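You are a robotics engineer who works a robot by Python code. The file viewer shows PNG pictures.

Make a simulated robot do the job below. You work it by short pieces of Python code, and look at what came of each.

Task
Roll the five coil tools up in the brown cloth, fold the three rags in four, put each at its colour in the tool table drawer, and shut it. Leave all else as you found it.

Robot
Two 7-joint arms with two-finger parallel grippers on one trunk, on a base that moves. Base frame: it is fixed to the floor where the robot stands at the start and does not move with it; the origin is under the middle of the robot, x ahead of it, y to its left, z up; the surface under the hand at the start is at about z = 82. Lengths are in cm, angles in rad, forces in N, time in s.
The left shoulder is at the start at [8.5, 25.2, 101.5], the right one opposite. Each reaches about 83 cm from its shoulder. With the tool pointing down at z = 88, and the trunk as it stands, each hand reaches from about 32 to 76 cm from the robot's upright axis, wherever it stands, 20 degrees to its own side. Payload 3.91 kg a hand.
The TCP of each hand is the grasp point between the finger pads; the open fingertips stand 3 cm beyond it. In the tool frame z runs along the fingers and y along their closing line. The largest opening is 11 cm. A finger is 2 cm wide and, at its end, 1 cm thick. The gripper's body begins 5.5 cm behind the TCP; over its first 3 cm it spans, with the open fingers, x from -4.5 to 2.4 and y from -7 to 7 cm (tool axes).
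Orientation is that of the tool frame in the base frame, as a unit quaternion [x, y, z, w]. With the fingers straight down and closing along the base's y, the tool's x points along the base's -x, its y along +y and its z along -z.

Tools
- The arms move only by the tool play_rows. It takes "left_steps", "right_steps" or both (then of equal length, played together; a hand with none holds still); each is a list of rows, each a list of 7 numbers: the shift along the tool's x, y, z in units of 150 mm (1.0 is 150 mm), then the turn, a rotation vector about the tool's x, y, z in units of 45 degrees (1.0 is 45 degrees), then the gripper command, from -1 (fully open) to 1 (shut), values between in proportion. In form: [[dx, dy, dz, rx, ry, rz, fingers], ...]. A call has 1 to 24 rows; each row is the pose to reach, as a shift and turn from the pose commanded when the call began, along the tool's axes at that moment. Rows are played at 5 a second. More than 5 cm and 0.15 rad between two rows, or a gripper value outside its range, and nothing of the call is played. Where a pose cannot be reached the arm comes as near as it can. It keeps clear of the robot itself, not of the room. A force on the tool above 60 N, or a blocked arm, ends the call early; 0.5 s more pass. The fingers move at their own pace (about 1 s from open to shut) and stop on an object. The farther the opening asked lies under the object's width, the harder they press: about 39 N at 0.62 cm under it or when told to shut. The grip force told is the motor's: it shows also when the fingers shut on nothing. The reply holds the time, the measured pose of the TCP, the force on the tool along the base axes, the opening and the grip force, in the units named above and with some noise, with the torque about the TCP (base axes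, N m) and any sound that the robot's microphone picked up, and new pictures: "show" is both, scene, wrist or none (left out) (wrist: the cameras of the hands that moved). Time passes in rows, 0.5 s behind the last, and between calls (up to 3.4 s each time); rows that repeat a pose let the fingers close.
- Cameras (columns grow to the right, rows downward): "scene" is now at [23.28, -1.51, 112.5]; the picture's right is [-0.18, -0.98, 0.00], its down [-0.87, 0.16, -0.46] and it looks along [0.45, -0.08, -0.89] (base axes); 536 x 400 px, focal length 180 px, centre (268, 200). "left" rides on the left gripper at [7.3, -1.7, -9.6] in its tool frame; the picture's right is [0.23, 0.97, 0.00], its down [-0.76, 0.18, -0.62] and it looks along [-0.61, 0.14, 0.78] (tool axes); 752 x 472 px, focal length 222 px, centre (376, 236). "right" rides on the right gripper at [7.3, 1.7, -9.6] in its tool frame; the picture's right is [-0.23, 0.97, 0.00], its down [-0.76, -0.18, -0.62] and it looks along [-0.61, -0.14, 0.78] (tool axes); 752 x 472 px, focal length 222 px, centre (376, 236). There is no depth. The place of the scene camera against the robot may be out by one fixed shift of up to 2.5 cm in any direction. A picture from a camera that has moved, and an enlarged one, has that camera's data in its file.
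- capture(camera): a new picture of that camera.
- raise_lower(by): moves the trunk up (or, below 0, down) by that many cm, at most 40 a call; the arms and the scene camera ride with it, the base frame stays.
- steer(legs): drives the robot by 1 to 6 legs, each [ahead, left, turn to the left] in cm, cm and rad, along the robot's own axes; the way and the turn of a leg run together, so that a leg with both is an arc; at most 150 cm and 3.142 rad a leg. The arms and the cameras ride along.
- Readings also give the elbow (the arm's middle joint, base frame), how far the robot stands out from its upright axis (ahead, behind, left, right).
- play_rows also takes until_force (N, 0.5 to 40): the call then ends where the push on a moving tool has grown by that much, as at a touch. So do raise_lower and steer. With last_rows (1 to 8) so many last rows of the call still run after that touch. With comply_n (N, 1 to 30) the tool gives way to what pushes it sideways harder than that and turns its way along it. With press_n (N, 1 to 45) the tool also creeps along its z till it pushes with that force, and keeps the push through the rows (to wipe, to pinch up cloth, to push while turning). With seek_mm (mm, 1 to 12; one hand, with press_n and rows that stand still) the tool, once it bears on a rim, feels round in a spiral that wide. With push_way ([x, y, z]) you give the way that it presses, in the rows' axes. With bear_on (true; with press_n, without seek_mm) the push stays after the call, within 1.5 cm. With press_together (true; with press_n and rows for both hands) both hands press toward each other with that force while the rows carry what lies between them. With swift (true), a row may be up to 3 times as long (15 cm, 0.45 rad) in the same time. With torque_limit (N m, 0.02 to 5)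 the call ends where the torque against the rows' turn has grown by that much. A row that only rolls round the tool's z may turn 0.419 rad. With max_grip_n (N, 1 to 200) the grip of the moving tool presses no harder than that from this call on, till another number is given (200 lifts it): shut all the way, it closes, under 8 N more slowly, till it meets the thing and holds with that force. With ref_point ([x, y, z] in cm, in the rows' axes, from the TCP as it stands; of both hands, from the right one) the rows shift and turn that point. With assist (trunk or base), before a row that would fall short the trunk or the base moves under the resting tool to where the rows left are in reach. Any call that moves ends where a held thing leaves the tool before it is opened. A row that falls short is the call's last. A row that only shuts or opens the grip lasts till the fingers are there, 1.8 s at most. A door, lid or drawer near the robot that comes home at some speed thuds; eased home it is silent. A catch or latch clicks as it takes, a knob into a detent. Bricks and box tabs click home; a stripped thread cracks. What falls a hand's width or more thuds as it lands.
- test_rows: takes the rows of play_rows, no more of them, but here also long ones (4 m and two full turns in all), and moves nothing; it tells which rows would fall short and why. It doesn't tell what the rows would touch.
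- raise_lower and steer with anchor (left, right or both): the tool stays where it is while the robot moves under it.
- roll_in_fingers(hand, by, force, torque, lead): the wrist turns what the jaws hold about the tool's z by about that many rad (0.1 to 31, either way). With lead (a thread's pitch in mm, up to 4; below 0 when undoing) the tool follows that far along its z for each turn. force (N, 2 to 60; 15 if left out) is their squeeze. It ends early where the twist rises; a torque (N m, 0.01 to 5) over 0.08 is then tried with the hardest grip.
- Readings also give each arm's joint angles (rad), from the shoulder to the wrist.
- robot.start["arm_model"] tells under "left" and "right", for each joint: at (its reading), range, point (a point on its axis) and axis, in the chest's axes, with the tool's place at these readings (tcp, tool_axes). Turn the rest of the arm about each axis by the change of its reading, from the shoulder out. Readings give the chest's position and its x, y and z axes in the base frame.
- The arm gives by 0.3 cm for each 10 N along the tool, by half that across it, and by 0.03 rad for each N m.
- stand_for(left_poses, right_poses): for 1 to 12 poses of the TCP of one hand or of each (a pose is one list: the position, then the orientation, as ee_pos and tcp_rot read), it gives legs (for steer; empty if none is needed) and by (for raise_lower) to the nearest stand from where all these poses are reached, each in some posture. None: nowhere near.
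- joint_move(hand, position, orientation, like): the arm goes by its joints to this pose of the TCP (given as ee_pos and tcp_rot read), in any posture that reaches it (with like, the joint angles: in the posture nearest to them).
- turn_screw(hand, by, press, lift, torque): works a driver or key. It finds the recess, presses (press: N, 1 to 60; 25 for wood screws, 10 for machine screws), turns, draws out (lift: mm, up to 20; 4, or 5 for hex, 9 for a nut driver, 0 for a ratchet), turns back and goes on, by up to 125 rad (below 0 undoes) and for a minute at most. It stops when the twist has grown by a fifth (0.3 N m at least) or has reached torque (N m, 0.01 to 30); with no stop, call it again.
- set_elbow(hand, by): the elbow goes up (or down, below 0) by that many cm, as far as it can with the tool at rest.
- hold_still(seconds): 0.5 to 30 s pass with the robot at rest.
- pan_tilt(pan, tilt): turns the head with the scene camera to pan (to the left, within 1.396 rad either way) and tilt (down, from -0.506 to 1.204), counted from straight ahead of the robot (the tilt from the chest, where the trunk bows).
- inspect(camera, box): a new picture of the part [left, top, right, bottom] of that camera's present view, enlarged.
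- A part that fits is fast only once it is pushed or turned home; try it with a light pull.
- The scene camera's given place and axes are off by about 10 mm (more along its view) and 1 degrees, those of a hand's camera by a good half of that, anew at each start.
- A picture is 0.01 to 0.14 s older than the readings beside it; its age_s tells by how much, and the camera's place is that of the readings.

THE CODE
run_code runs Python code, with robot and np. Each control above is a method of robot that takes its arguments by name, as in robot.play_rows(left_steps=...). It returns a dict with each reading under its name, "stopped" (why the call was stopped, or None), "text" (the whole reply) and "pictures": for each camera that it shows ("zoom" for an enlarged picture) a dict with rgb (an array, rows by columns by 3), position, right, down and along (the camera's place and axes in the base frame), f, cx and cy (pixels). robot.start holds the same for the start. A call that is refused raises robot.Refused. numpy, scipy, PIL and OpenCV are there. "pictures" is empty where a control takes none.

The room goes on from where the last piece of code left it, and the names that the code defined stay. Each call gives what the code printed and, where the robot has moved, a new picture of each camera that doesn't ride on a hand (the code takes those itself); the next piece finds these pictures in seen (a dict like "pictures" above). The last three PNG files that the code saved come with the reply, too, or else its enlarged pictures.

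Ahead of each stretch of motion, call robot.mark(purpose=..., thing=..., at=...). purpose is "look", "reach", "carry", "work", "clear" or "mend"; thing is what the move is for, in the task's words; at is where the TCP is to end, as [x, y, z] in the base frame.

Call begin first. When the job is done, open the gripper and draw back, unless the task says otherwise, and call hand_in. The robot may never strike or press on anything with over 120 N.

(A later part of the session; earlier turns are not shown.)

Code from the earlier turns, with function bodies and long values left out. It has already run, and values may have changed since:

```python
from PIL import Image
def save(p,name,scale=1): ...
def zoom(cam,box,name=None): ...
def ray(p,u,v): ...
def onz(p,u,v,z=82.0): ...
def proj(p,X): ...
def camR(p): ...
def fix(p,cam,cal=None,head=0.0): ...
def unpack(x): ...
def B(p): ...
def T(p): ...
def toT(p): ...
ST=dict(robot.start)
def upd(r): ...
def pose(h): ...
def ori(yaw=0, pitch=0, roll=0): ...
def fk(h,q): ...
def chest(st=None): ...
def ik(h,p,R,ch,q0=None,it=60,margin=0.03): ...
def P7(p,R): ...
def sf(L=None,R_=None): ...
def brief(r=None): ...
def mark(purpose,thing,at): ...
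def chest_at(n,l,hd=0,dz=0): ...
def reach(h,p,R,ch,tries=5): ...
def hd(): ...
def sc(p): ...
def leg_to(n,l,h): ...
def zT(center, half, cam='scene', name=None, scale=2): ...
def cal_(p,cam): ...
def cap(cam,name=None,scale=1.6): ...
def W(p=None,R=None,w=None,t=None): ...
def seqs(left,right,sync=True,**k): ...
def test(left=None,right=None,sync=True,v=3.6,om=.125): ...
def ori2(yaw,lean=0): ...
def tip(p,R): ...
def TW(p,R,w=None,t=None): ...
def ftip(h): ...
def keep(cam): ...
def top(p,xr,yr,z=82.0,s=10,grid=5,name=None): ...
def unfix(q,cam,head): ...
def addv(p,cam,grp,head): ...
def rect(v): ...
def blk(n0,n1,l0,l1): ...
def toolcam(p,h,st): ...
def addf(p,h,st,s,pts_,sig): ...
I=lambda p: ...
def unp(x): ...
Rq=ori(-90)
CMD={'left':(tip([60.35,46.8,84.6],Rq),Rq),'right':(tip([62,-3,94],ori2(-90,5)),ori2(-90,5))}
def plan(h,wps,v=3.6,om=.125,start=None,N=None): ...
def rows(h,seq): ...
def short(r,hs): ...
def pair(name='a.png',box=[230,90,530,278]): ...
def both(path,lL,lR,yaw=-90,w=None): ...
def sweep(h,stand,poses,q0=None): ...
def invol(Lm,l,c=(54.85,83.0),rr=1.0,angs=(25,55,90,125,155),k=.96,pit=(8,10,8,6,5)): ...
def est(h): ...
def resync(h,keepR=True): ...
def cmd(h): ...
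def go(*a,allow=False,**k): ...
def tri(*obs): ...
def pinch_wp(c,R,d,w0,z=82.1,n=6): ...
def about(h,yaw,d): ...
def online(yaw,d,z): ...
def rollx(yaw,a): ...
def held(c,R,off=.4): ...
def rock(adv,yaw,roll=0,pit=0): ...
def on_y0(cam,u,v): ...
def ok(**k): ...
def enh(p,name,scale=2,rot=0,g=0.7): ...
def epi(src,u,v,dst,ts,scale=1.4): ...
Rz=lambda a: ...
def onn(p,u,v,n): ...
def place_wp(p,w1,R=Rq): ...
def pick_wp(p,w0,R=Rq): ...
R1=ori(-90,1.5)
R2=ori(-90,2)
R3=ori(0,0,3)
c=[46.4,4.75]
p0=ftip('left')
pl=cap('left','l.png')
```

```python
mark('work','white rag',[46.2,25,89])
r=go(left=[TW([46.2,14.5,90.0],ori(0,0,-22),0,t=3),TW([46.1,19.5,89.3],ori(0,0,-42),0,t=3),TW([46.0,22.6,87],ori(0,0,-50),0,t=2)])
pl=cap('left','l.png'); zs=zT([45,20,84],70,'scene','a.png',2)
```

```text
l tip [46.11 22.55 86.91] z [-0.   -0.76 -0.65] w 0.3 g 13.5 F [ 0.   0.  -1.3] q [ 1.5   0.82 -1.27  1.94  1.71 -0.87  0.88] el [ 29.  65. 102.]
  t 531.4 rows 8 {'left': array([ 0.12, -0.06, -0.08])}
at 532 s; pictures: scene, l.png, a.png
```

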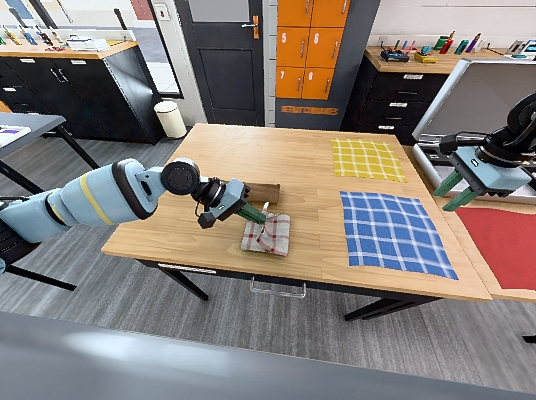

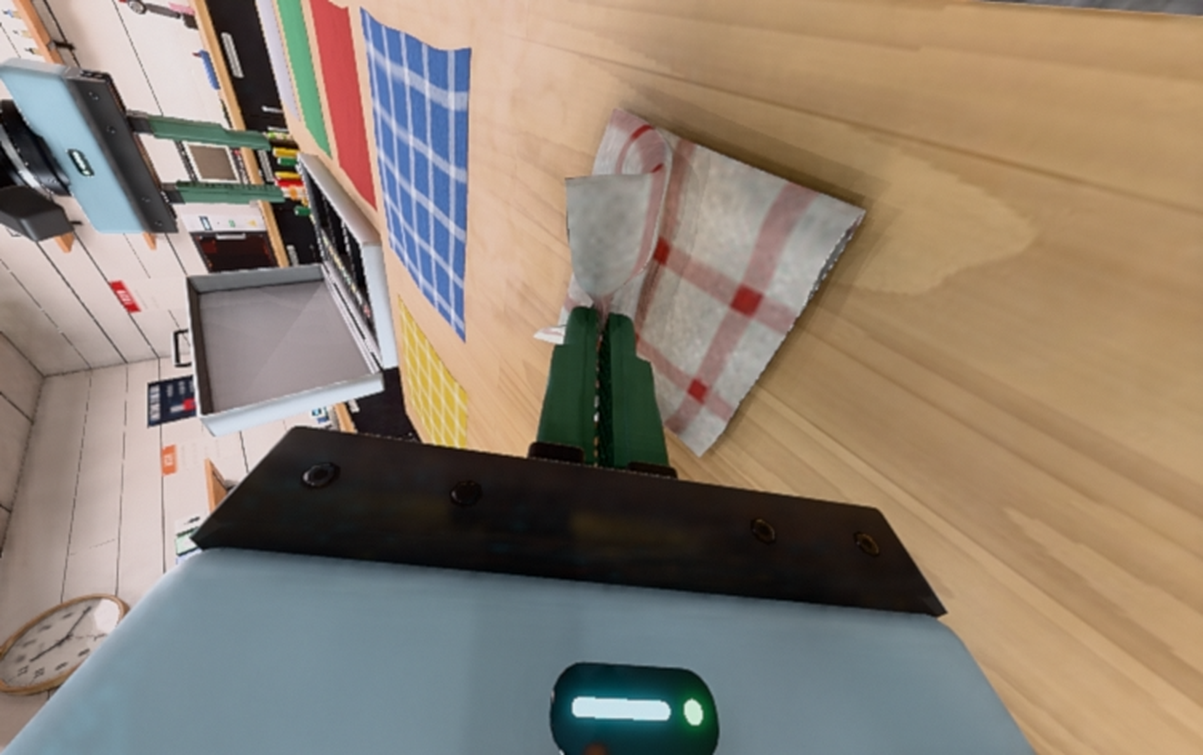

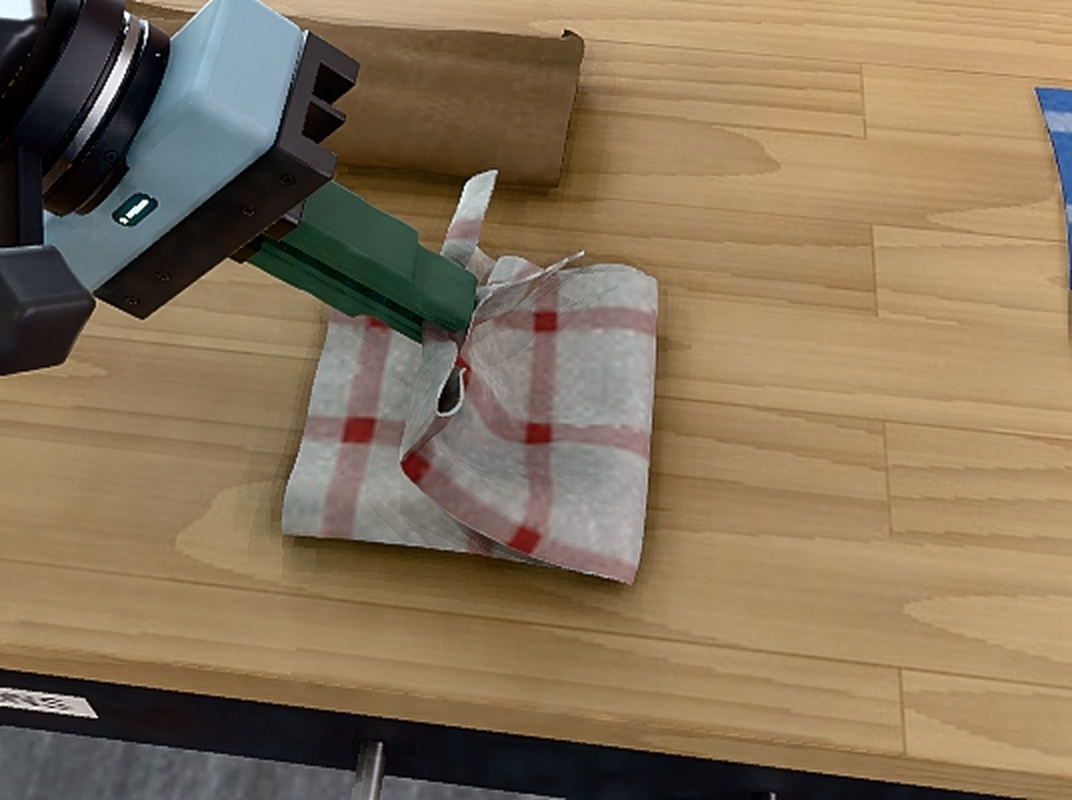

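```python
r=go(left=[TW([45.9,23.9,84.8],ori(0,0,-50),0,t=3),TW([45.9,23.9,84.8],ori(0,0,-50),1.8,t=2)])
pl=cap('left','l.png'); zs=zT([45,22,84],60,'scene','a.png',2)
```

```text
l tip [46.22 23.74 84.89] z [-0.   -0.76 -0.65] w 1.85 g 0.0 F [ 0.7 -0.1  0. ] q [ 1.45  0.84 -1.27  1.92  1.72 -0.85  0.81] el [ 28.  65. 101.]
  t 532.7 rows 5 {'left': array([ 0.33, -0.17,  0.1 ])}
at 533 s; pictures: scene, l.png, a.png
```

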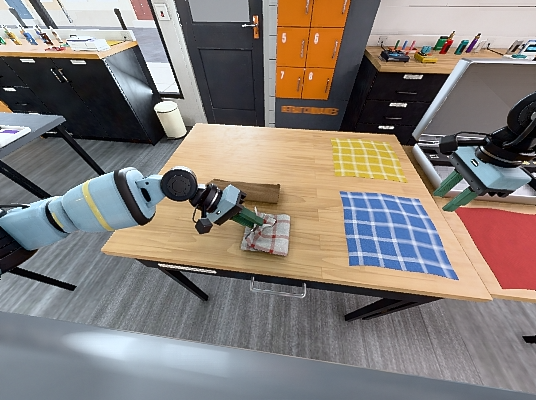

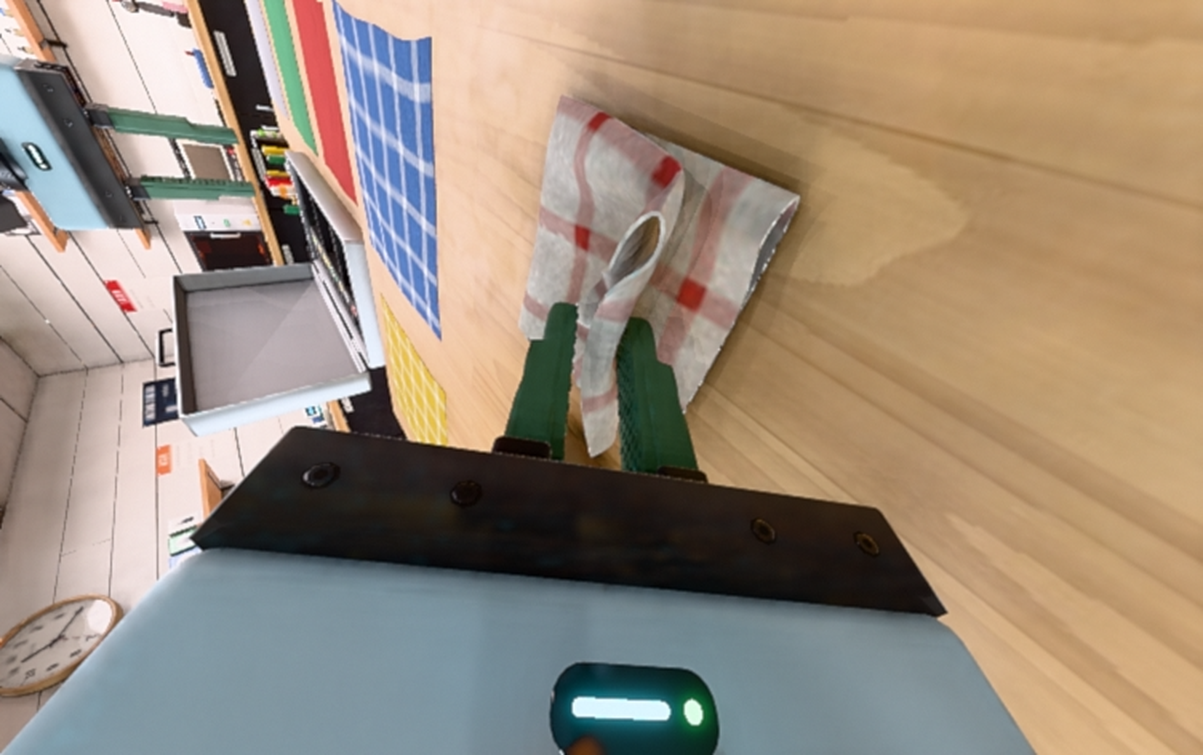

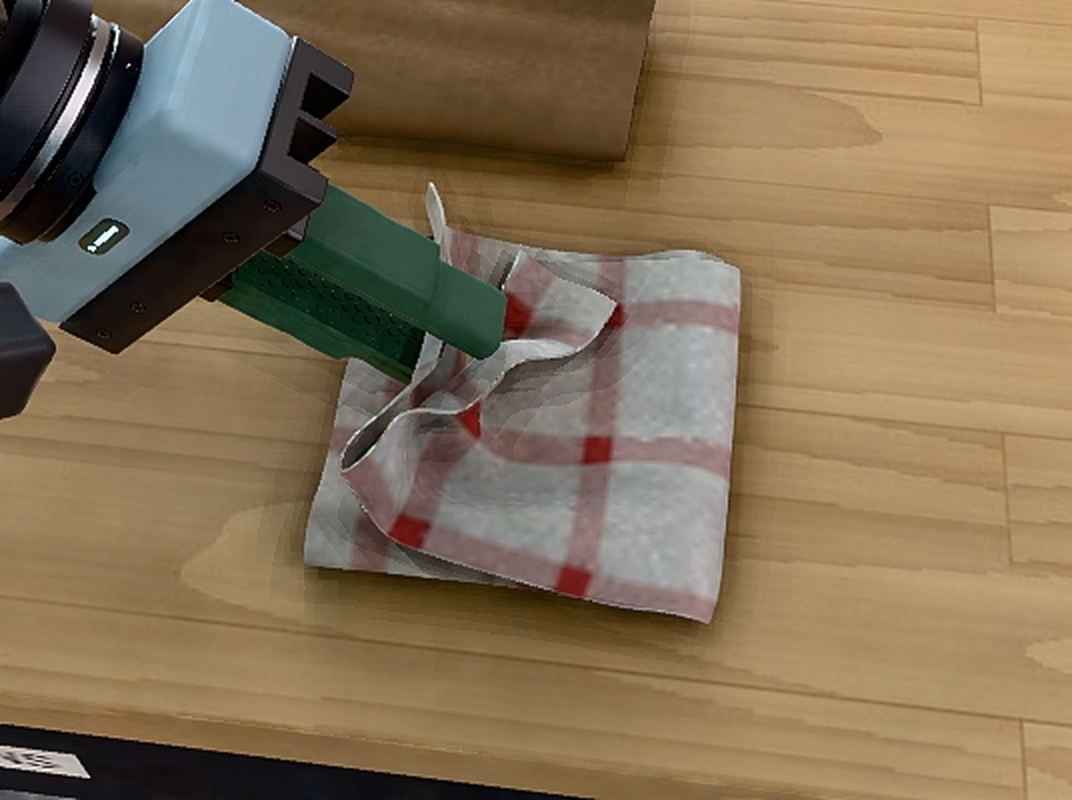

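```python
mark('clear','white rag',[47,26,92])
r=go(left=[TW([45.9,28.6,84.7],ori(0,0,-48),1.8,t=4),TW([47,27.5,88.5],ori(0,0,-25),1.0,t=4)])
pl=cap('left'); zl=zT([46,22,83],150,'left','l.png',1.4); zs=zT([45,22,83],45,'scene','a.png',2); top(zs,(36,56),(12,32),z=82.8,s=36,grid=2,name='b.png');
```

```text
l tip [47.25 27.33 88.41] z [-0.   -0.42 -0.91] w 1.04 g 0.0 F [ 0.  -0.3  0.1] q [ 1.75  0.76 -1.36  1.95  1.56 -1.26  1.14] el [ 32.  63. 106.]
  t 535.5 rows 8 {'left': array([ 0.26, -0.18, -0.09])}
at 535 s; pictures: scene, l.png, a.png, b.png
```

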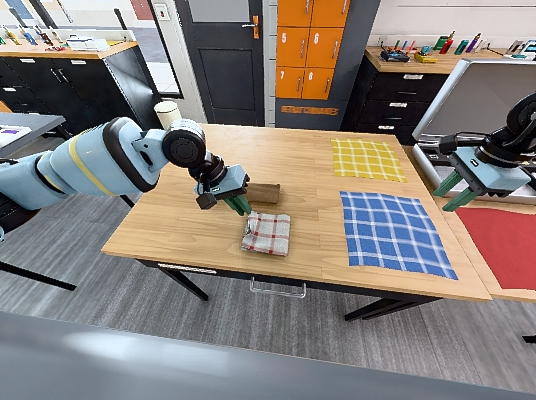

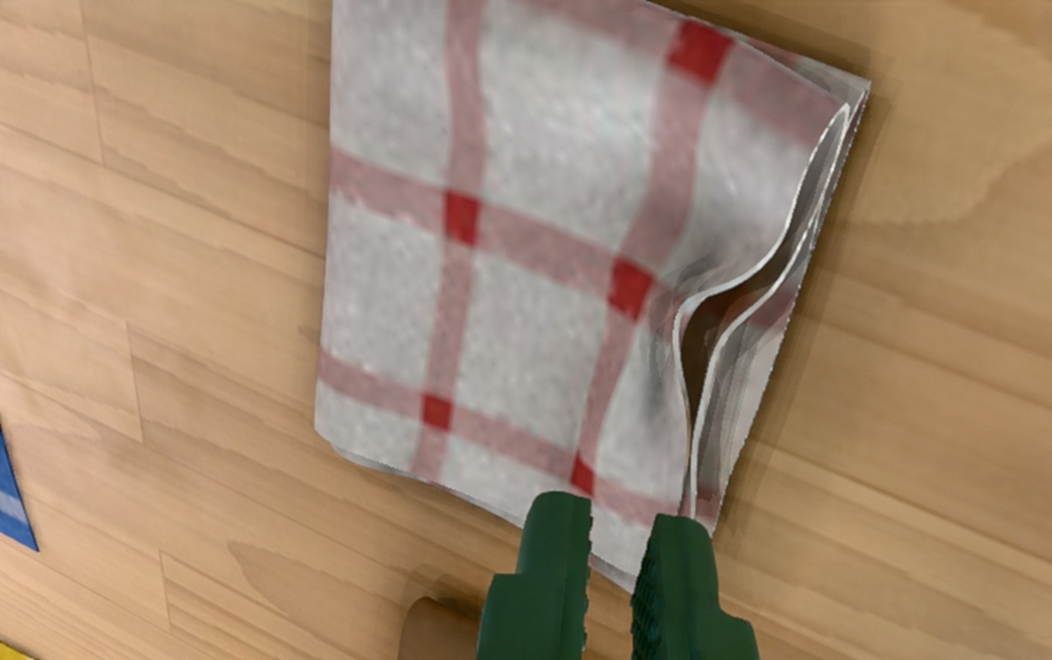

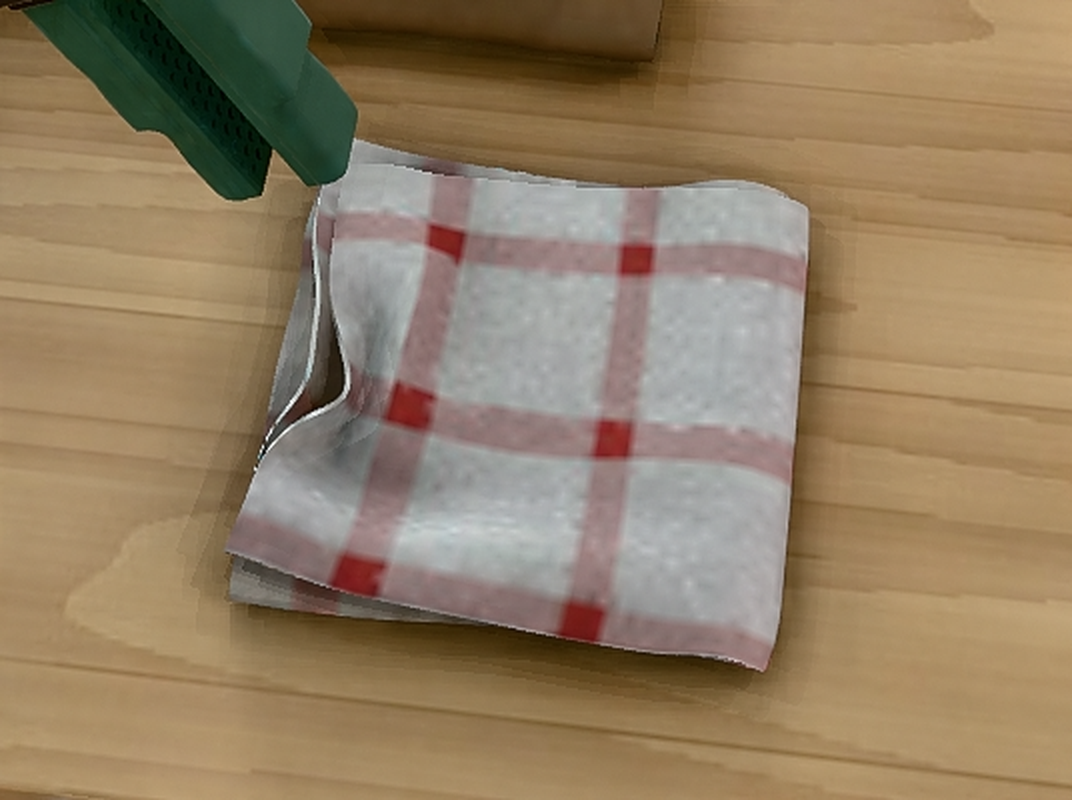

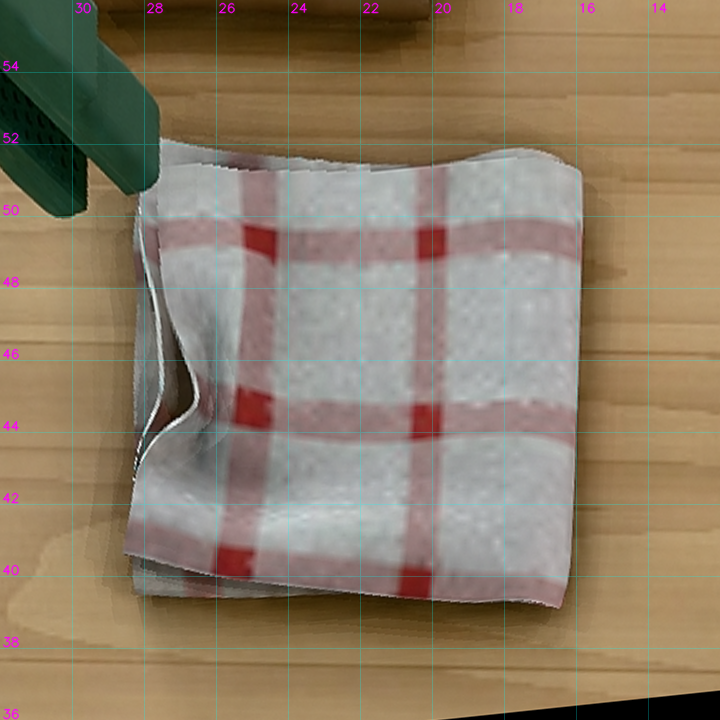

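```python
print([ (k,v) for k,v in ST.items() if 'stands' in k or 'head' in k])
zs=zT([40,-22,30],90,'scene','a.png',2)
s=cap('scene')
print(onz(s,346,321,0),onz(s,363,321,0),onz(s,207,300,0))
for st in [(1,-11,0,0),(11,-11,0,0),(13,-6,-8,0),(6,-11,0,-10)]:
    print(st,'L',sweep('left',st,[(tip([n,-1,82.2],Rq),Rq) for n in (62,70,74,76)],q0=[1.9,.3,-1.6,1.3,1.5,-1.45,-.6]),'R',sweep('right',st,[(tip([n,-23,82.2],Rq),Rq) for n in (62,70,74,76)],q0=[2,.3,-1.75,1.3,-1.55,1.4,-.6]))
```

```text
[('robot x, y, heading', [6.9, 15.93, -0.396]), ('stands out', [57.4, 29.2, 53.0, 59.8]), ('head pan, tilt', [0.099, 0.901])]
[ 37.45 -24.81   0.  ] [ 38.5  -34.73   0.  ] [39.49 60.07  0.  ]
(1, -11, 0, 0) L 0.0(108) 0.6(108) 3.8(108) 5.3(108) R 0.0(110) 0.3(108) 3.3(108) 4.8(108)
(11, -11, 0, 0) L 0.0(108) 0.0(108) 0.0(108) 0.0(108) R 0.0(111) 0.0(110) 0.0(110) 0.0(109)
(13, -6, -8, 0) L 0.0(108) 0.0(108) 0.0(108) 0.0(108) R 0.0(111) 0.0(110) 0.0(110) 0.0(109)
(6, -11, 0, -10) L 0.0(102) 0.0(103) 0.0(103) 0.0(103) R 0.0(105) 0.0(105) 0.0(104) 0.0(104)
at 535 s; pictures: a.png
```

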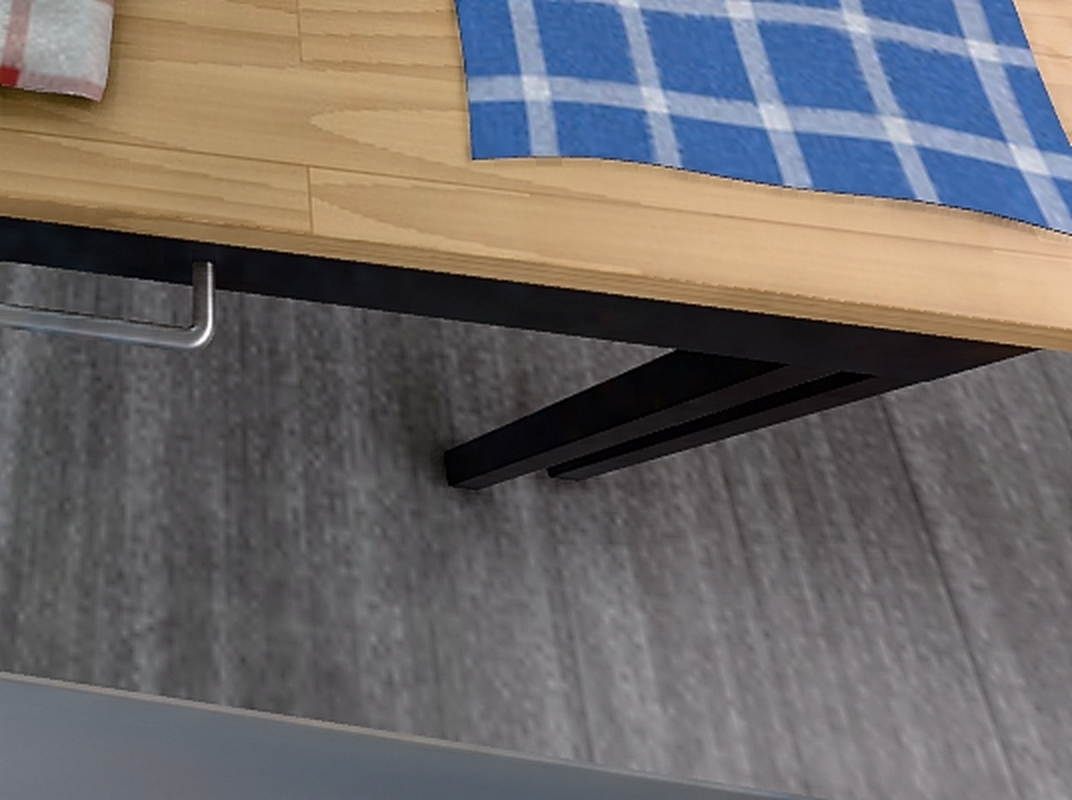

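```python
pr=cap('right','r.png'); print(pr['position']); top(pr,(-35,45),(-45,55),z=0,s=8,grid=10,name='a.png');
```

```text
[ 54.41 -13.14 105.33]
at 535 s; pictures: r.png, a.png
```

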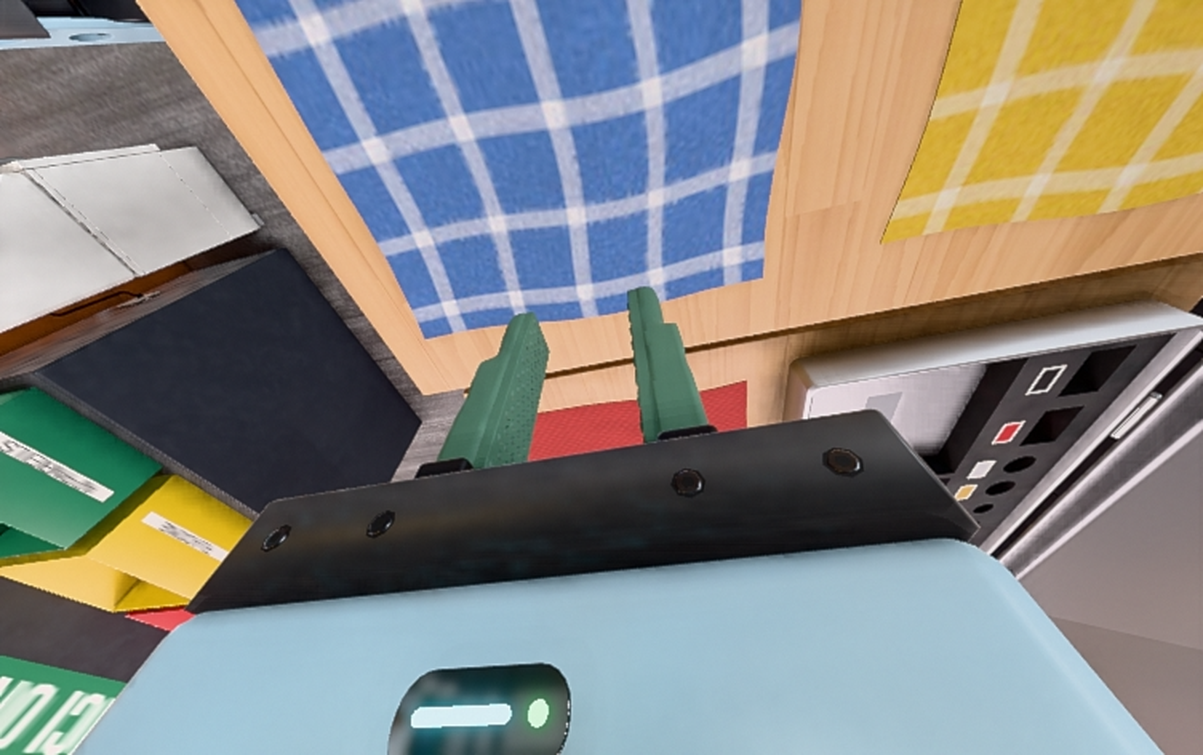

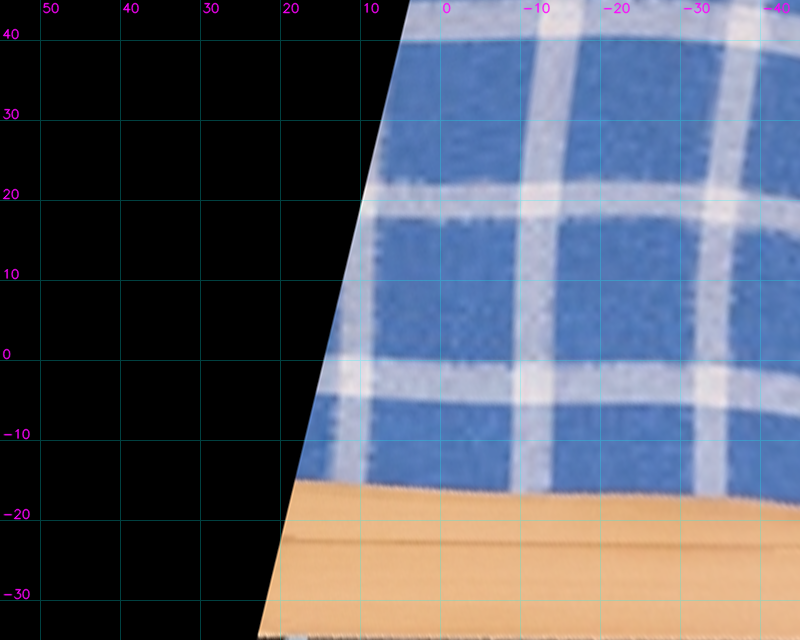

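```python
R_=ori(-90,-12); p_=tip([33.67,25.88,90.71],R_)
cam=dict(position=p_+R_.apply([7.3,-1.7,-9.6]),right=R_.apply([.23,.97,0]),down=R_.apply([-.76,.18,-.62]),along=R_.apply([-.61,.14,.78]),f=222,cx=376,cy=236)
for nm,(u,v) in dict(Lfoot1=(590,82),Lfoot2=(585,132),Rfoot1=(572,195),Rfoot2=(562,227),white1=(382,175),white2=(388,222),cab=(416,418)).items(): print(nm,np.round(onz(cam,u/1.6,v/1.6,0),0))
for nm,(u,v) in dict(white1=(192,147),white2=(262,225),cab=(275,250),cab2=(420,420)).items(): print(nm,np.round(onz(pr,u/1.6,v/1.6,0),0))
```

```text
Lfoot1 [ 9. 34.  0.]
Lfoot2 [10. 25.  0.]
Rfoot1 [ 9. 10.  0.]
Rfoot2 [8. 1. 0.]
white1 [-47.  -0.  -0.]
white2 [-47. -13.   0.]
cab [ -46. -103.    0.]
white1 [-47.  -0.   0.]
white2 [-45. -20.   0.]
cab [-47. -26.   0.]
cab2 [ -45. -101.    0.]
at 535 s; pictures: none, as the robot has not moved
```

```python
mark('reach','blue rag',[41.5,-1,90])
b0=np.array([0.4,17.4]); b1=np.array([10.0,-11.0]); d=b1-b0
r=go(left=[TW([40,28,90],ori(-40,0,-10),3.5),TW([41.5-d[0],-1-d[1],88],Rq,3.5)],right=[TW([41.5-d[0],-22.5-d[1],88],Rq,3.5)])
r=upd(robot.steer(legs=[leg_to(b1[0],b1[1],0)])); CMD.clear(); brief(r)
pl=cap('left'); pr=cap('right')
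a=top(pl,(33,51),(-10,8),z=82.2,s=32,grid=2); b=top(pr,(33,51),(-31,-13),z=82.2,s=32,grid=2); Image.fromarray(np.hstack([a,b])).save('a.png'); print(ftip('left'),ftip('right'))
```

```text
l tip [32.26 27.35 87.99] z [-0.    0.01 -1.  ] w 3.51 g 0.1 F [ 0.3 -0.4 -0.2] q [ 1.91  0.56 -1.57  2.37  1.44 -1.61  0.24] el [ 37.  58. 110.]
r tip [32.18  5.7  88.21] z [ 0.01  0.   -1.  ] w 3.55 g 0.1 F [0.5 0.6 0.2] q [ 2.33  0.55 -1.97  2.4  -1.59  1.23  0.23] el [ 36. -23. 121.]
  t 539.4 rows 14 {'left': array([ 0.37, -0.08, -0.01]), 'right': array([ 0.26, -0.21,  0.21])}
l p [42.22 -0.53 90.85] z [-0.    0.01 -1.  ] y [ 1.    0.01 -0.  ] w 3.51 g 0.0 F [ 0.4  0.7 -0.2] q [ 1.91  0.56 -1.57  2.37  1.44 -1.61  0.24] el [ 46.  30. 110.]
r p [ 42.48 -22.02  91.12] z [ 0.01 -0.   -1.  ] y [1.   0.01 0.01] w 3.55 g 0.0 F [-0.8  0.6 -1. ] q [ 2.33  0.55 -1.97  2.4  -1.59  1.23  0.23] el [ 47. -51. 121.]
t 542.6 base [ 10.6 -10.8] 0.5 chest [ 15.3 -10.8 114.3] [ 0.83 -0.33 -0.45] [-39.8, 11.7]
[42.21 -0.51 87.85] [ 42.5  -22.03  88.12]
at 543 s; pictures: scene, a.png
```

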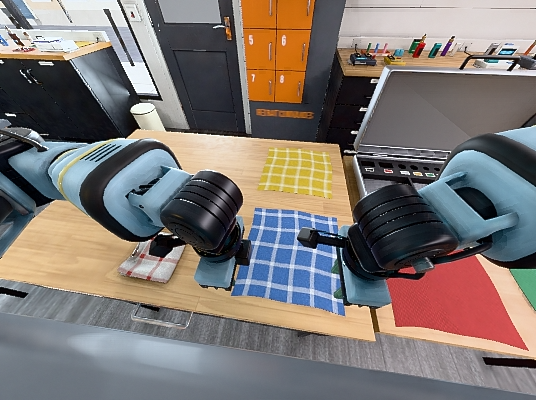

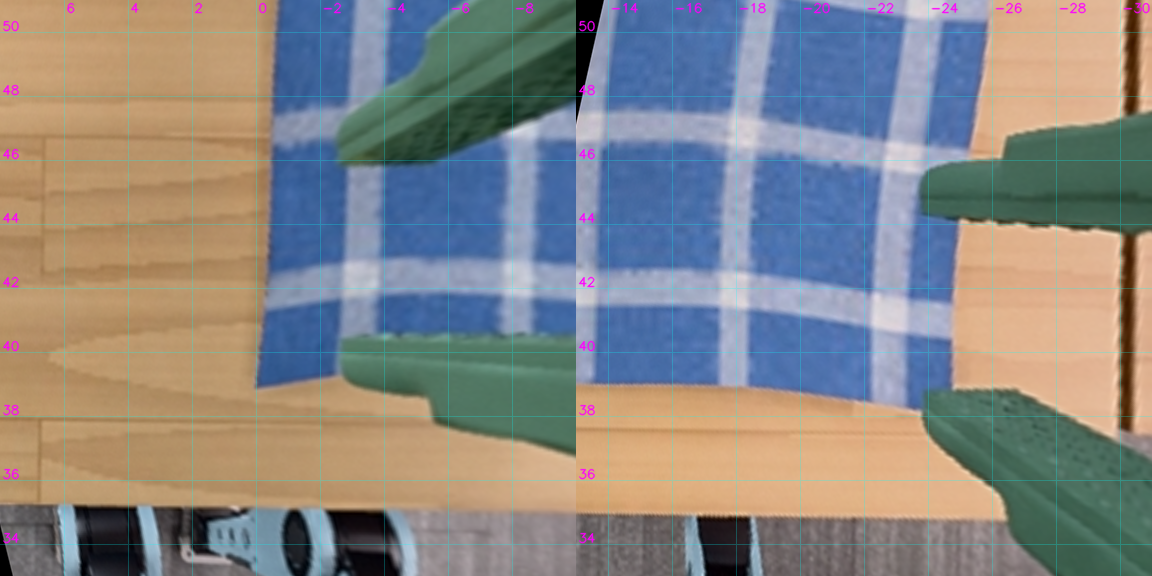

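```python
zs=zT([60,-12,82],62,'scene'); top(zs,(56,78),(-30,6),s=28,grid=2,name='c.png')
cL=[40.7,-1.35]; cR=[39.8,-23.5]
r=go(left=[TW(cL+[82.7],R1,3.5)],right=[TW(cR+[82.7],R1,3.5)],quiet=True,v=2.2)
r=go(left=pinch_wp(cL,R1,[1,0],3.5),right=pinch_wp(cR,R1,[1,0],3.5),press_n=7)
mark('work','blue rag',[46,-1.4,92])
pL,pR=ftip('left'),ftip('right')
r=go(left=[TW([pL[0]+.8,-1.4,85.5],Rq,0,t=2),TW([pL[0]+3.5,-1.6,88.8],ori(-90,-8),0,t=2)],right=[TW([pR[0]+.8,-23.55,85.5],Rq,0,t=2),TW([pR[0]+3.5,-23.7,88.8],ori(-90,-8),0,t=2)])
pl=cap('left'); pr=cap('right')
a=top(pl,(52,70),(-12,6),z=82.2,s=32,grid=2); b=top(pr,(52,70),(-31,-13),z=82.2,s=32,grid=2); Image.fromarray(np.hstack([a,b])).save('a.png'); pair('b.png')
```

```text
l tip [42.25 -1.56 82.2 ] z [ 0.03 -0.   -1.  ] w 0.25 g 12.2 F [-0.3  1.5  8.5] q [ 1.8   0.54 -1.68  2.33  1.23 -1.55  0.23] el [ 46.  29. 106.]
r tip [ 41.42 -23.64  82.2 ] z [ 0.03  0.01 -1.  ] w 0.27 g 11.7 F [-0.2  1.3  6.9] q [ 2.18  0.56 -2.08  2.43 -1.86  1.2   0.32] el [ 47. -51. 116.]
  t 555.6 rows 11 {'left': array([-0.05, -0.19,  0.1 ]), 'right': array([ 0.02, -0.16,  0.1 ])}
l tip [45.69 -1.6  88.57] z [-0.14  0.   -0.99] w 0.22 g 10.7 F [-1.  -2.6 -0.5] q [ 1.89  0.54 -1.52  2.15  1.59 -1.62  0.04] el [ 46.  29. 109.]
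r tip [ 44.89 -23.8   88.93] z [-0.14 -0.   -0.99] w 0.27 g 11.2 F [0.2 3.1 0.1] q [ 2.3   0.63 -1.94  2.25 -1.4   1.27 -0.03] el [ 46. -53. 120.]
  t 556.9 rows 4 {'left': array([-0.07, -0.01, -0.23]), 'right': array([-0.02, -0.1 ,  0.13])}
at 558 s; pictures: scene, c.png, a.png, b.png
```

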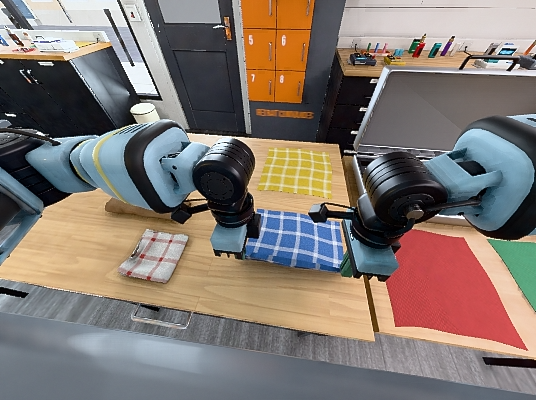

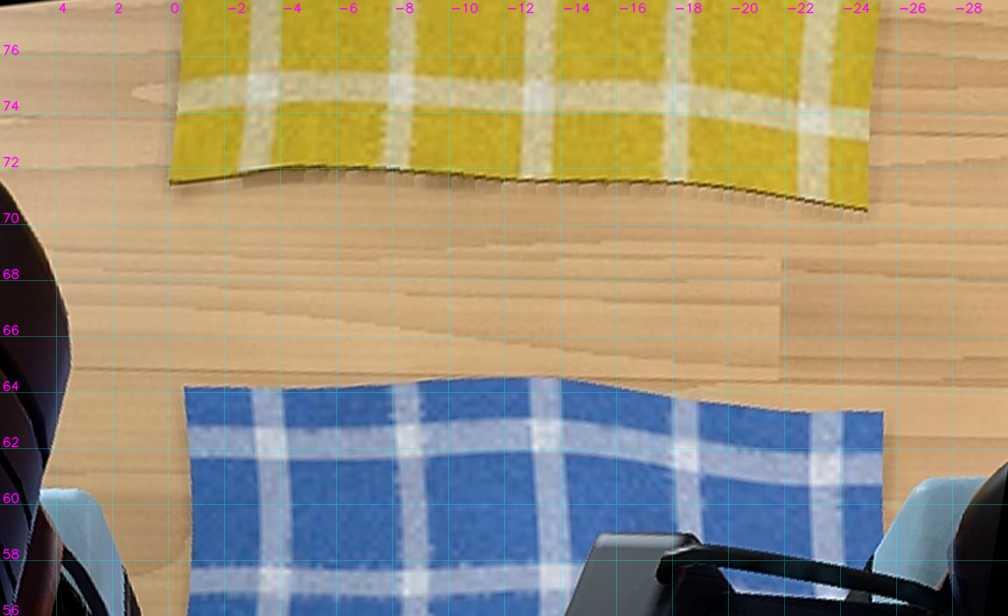

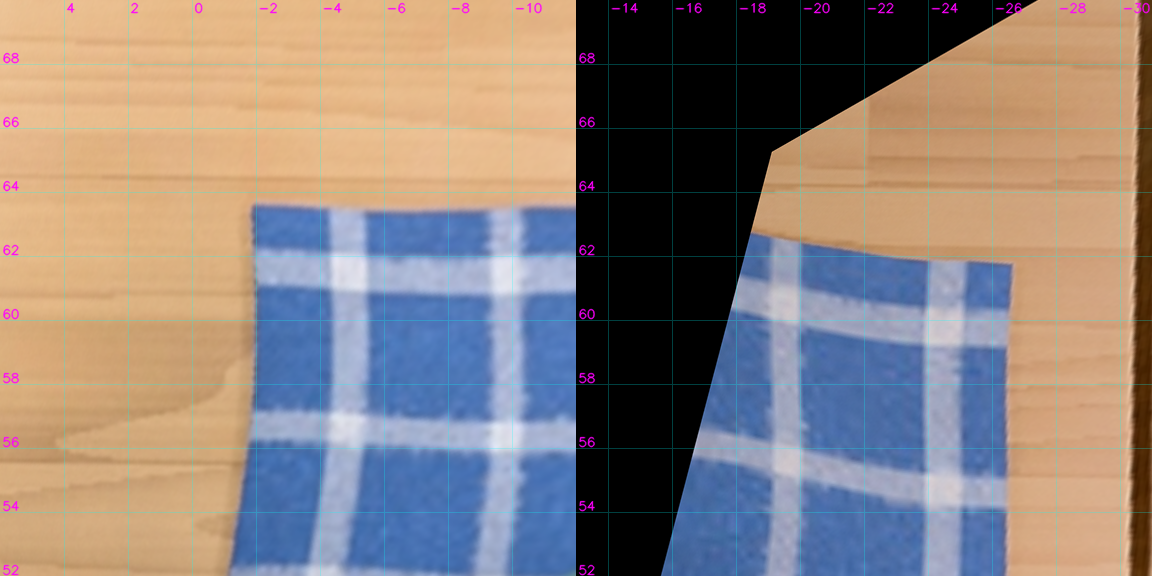

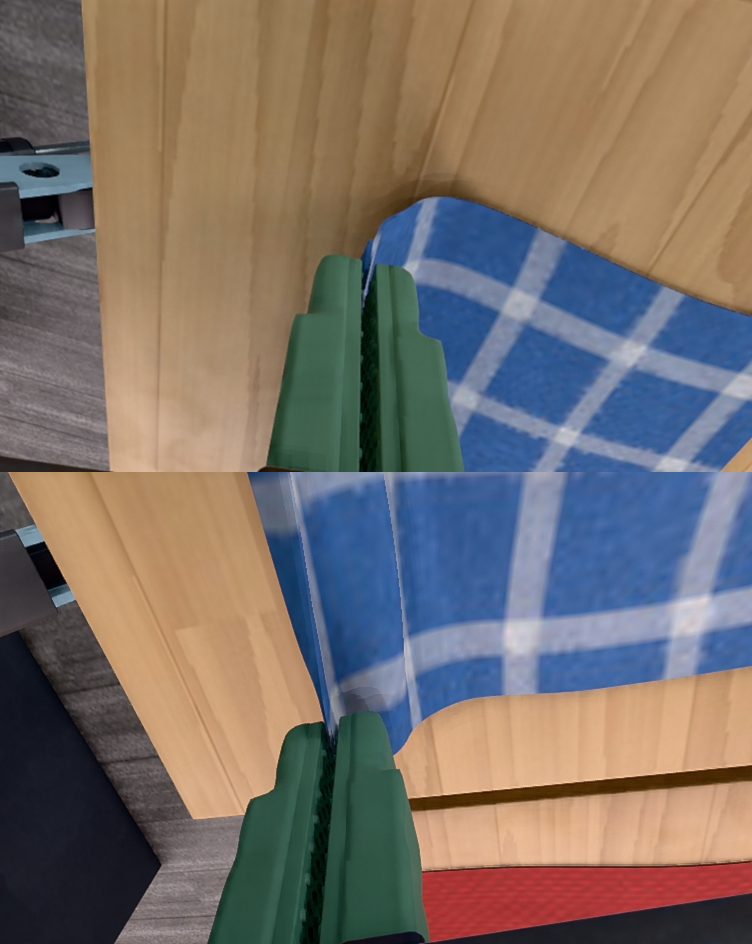

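```python
mark('work','blue rag',[60.3,-3.4,86])
Ra=lambda p:Rz(-3)*ori(-90,p)
Lw=[TW([51,-2.6,90],Ra(-16),0),TW([56.5,-3.1,87.8],Ra(-22),0),TW([59.8,-3.4,84.4],Ra(-22),0),TW([60.1,-3.4,83.1],Ra(-10),0,t=2)]
Rw=[TW([49.8,-24.4,90],Ra(-16),0),TW([55,-24.8,87.8],Ra(-22),0),TW([58.2,-25.1,84.4],Ra(-22),0),TW([58.5,-25.1,83.1],Ra(-10),0,t=2)]
r=go(left=Lw,right=Rw,v=2.2)
pl=cap('left'); pr=cap('right')
a=top(pl,(48,68),(-12,6),z=82.4,s=32,grid=2); b=top(pr,(48,68),(-31,-13),z=82.4,s=32,grid=2); Image.fromarray(np.hstack([a,b])).save('a.png'); zs=zT([57,-14,83],70,'scene','b.png',1.8)
```

```text
l tip [60.25 -3.32 83.15] z [-0.17  0.02 -0.99] w 0.22 g 10.7 F [ 0.2 -1.6  3.3] q [ 1.87  0.34 -1.58  1.49  1.56 -1.58 -0.48] el [ 49.  23. 108.]
r tip [ 58.48 -25.    83.  ] z [-0.18  0.01 -0.98] w 0.27 g 11.3 F [-0.   1.2  0.3] q [ 2.14  0.53 -1.96  1.69 -1.35  1.29 -0.43] el [ 48. -50. 115.]
  t 560.4 rows 10 {'left': array([0.15, 0.06, 0.06]), 'right': array([-0.01,  0.1 , -0.1 ])}
at 561 s; pictures: scene, a.png, b.png
```

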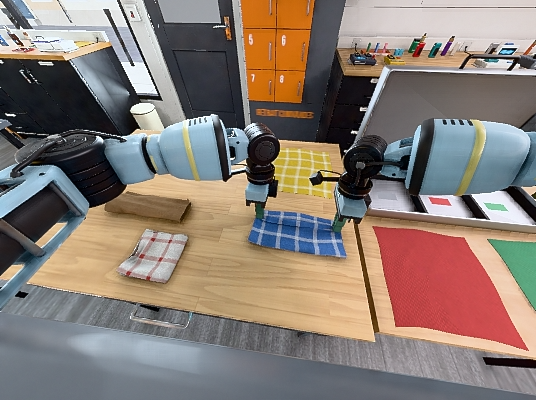

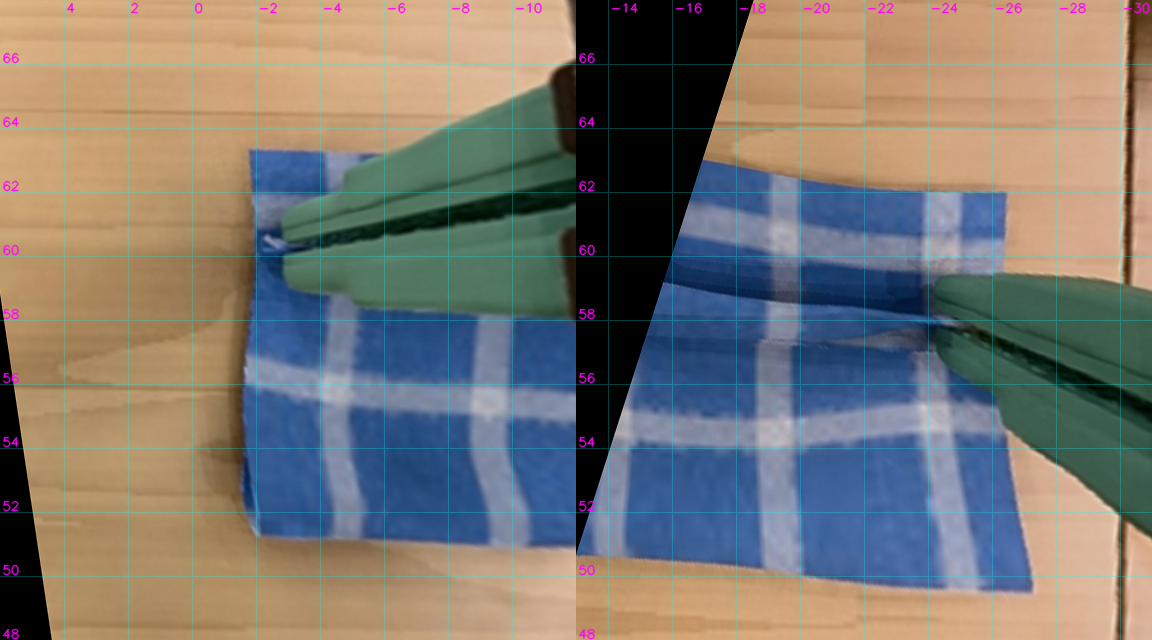

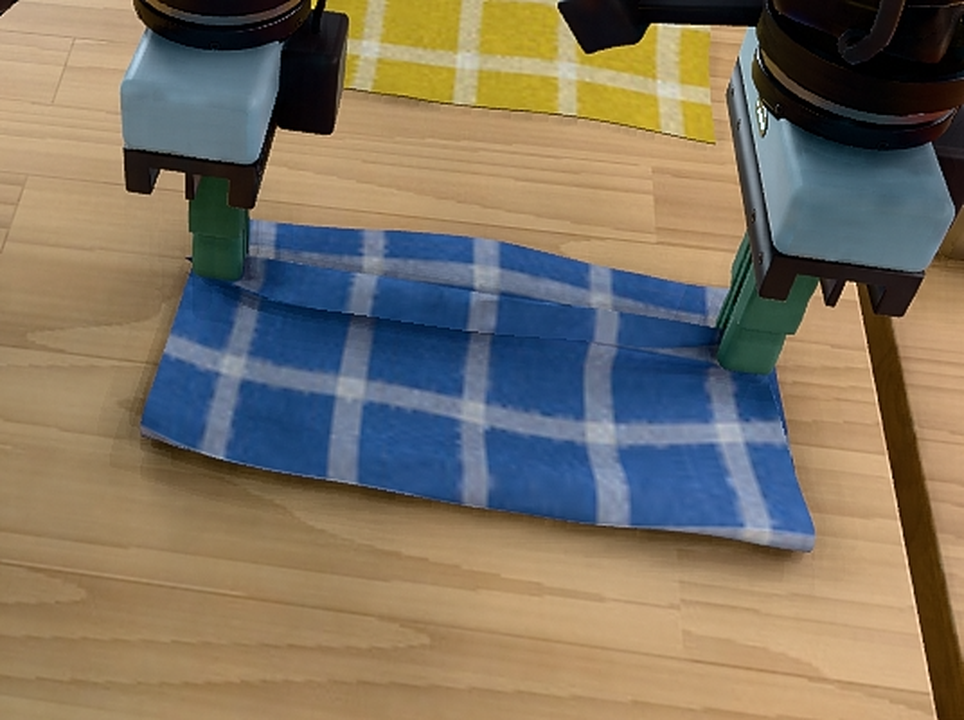

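```python
mark('clear','blue rag',[64,-3.4,90])
def rel(n,l,z=82.95): return [TW([n,l,z+.25],Ra(-9),0,t=1),TW([n-.1,l,z],Ra(-6),3.0,t=3),TW([n+3,l-.15,z],Ra(0),3.0,t=3),TW([n+5.3,l-.3,z+.1],Ra(4),3.0,t=2),TW([n+5,l-.3,z+4],Ra(2),3.0,t=2)]
r=go(left=rel(59.6,-3.4),right=rel(57.9,-25.1),v=2.2)
pl=cap('left'); pr=cap('right')
zs=zT([57,-14,83],70,'scene','b.png',1.8); top(zs,(46,68),(-30,4),z=82.4,s=30,grid=2,name='a.png'); pair('c.png')
```

```text
l tip [64.62 -3.64 86.57] z [ 0.04  0.   -1.  ] w 2.98 g 0.1 F [-0.1 -0.  -0.1] q [ 1.93  0.35 -1.56  1.53  1.44 -1.53 -0.45] el [ 49.  23. 110.]
r tip [ 62.92 -25.4   86.73] z [ 0.03 -0.01 -1.  ] w 2.97 g 0.1 F [ 1.  -0.7 -1.1] q [ 2.25  0.53 -1.99  1.72 -1.47  1.23 -0.37] el [ 47. -50. 118.]
  t 564.0 rows 11 {'left': array([ 0.02,  0.04, -0.38]), 'right': array([ 0.02,  0.01, -0.22])}
at 564 s; pictures: scene, b.png, a.png, c.png
```

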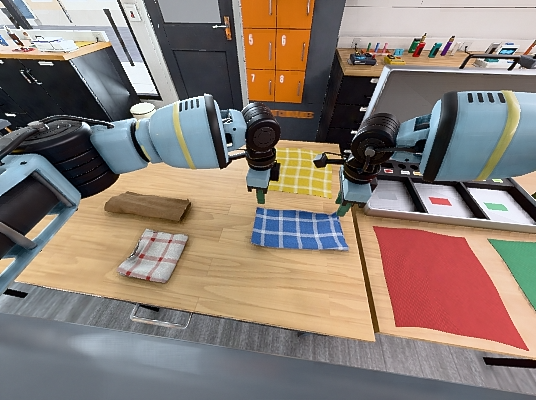

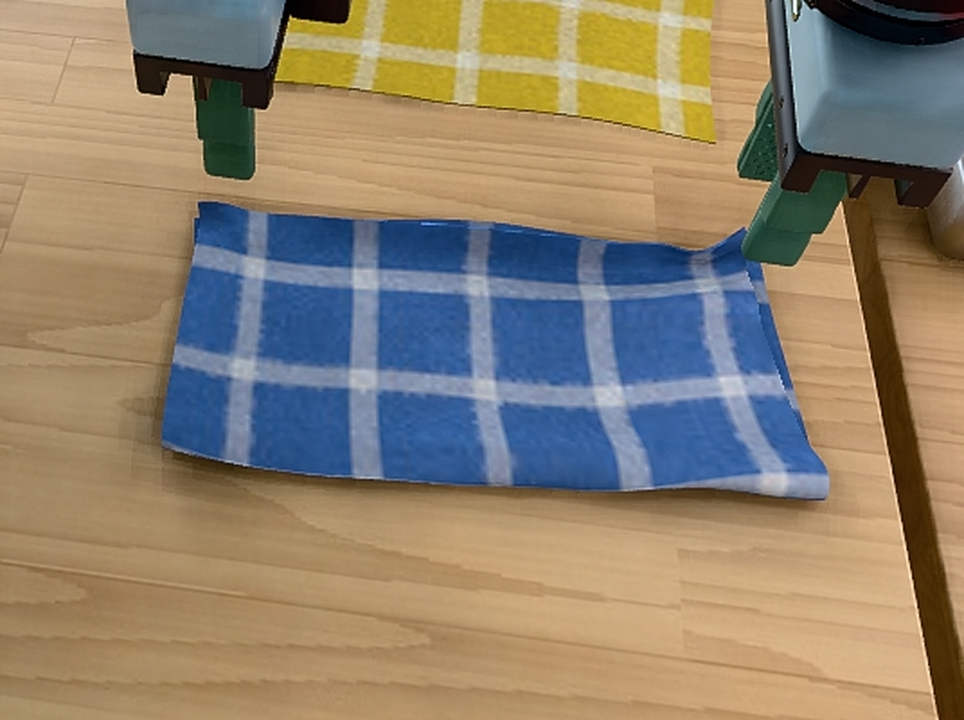

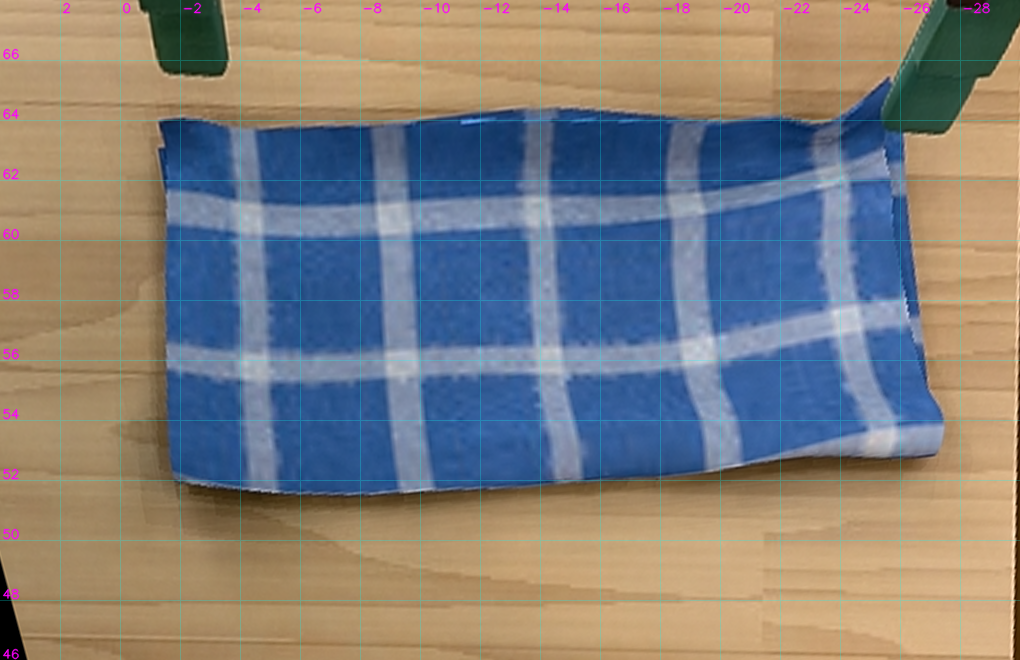

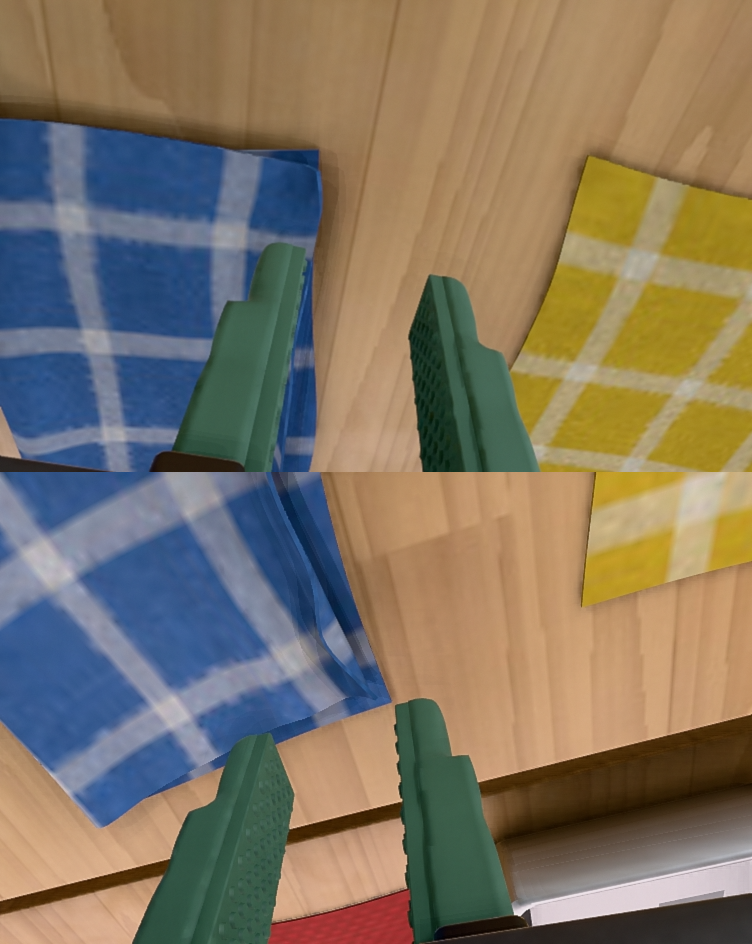

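```python
zl=zT([62,-5,82.6],95,'left'); enh(zl,'a.png',1.4); zr=zT([63,-22,82.6],110,'right'); enh(zr,'b.png',1.4)
a=top(cap('left'),(54,68),(-14,2),z=82.4,s=36,grid=2); b=top(cap('right'),(54,68),(-30,-14),z=82.4,s=36,grid=2); Image.fromarray(np.hstack([a,b])).save('c.png')
```

```text
at 564 s; pictures: a.png, b.png, c.png
```

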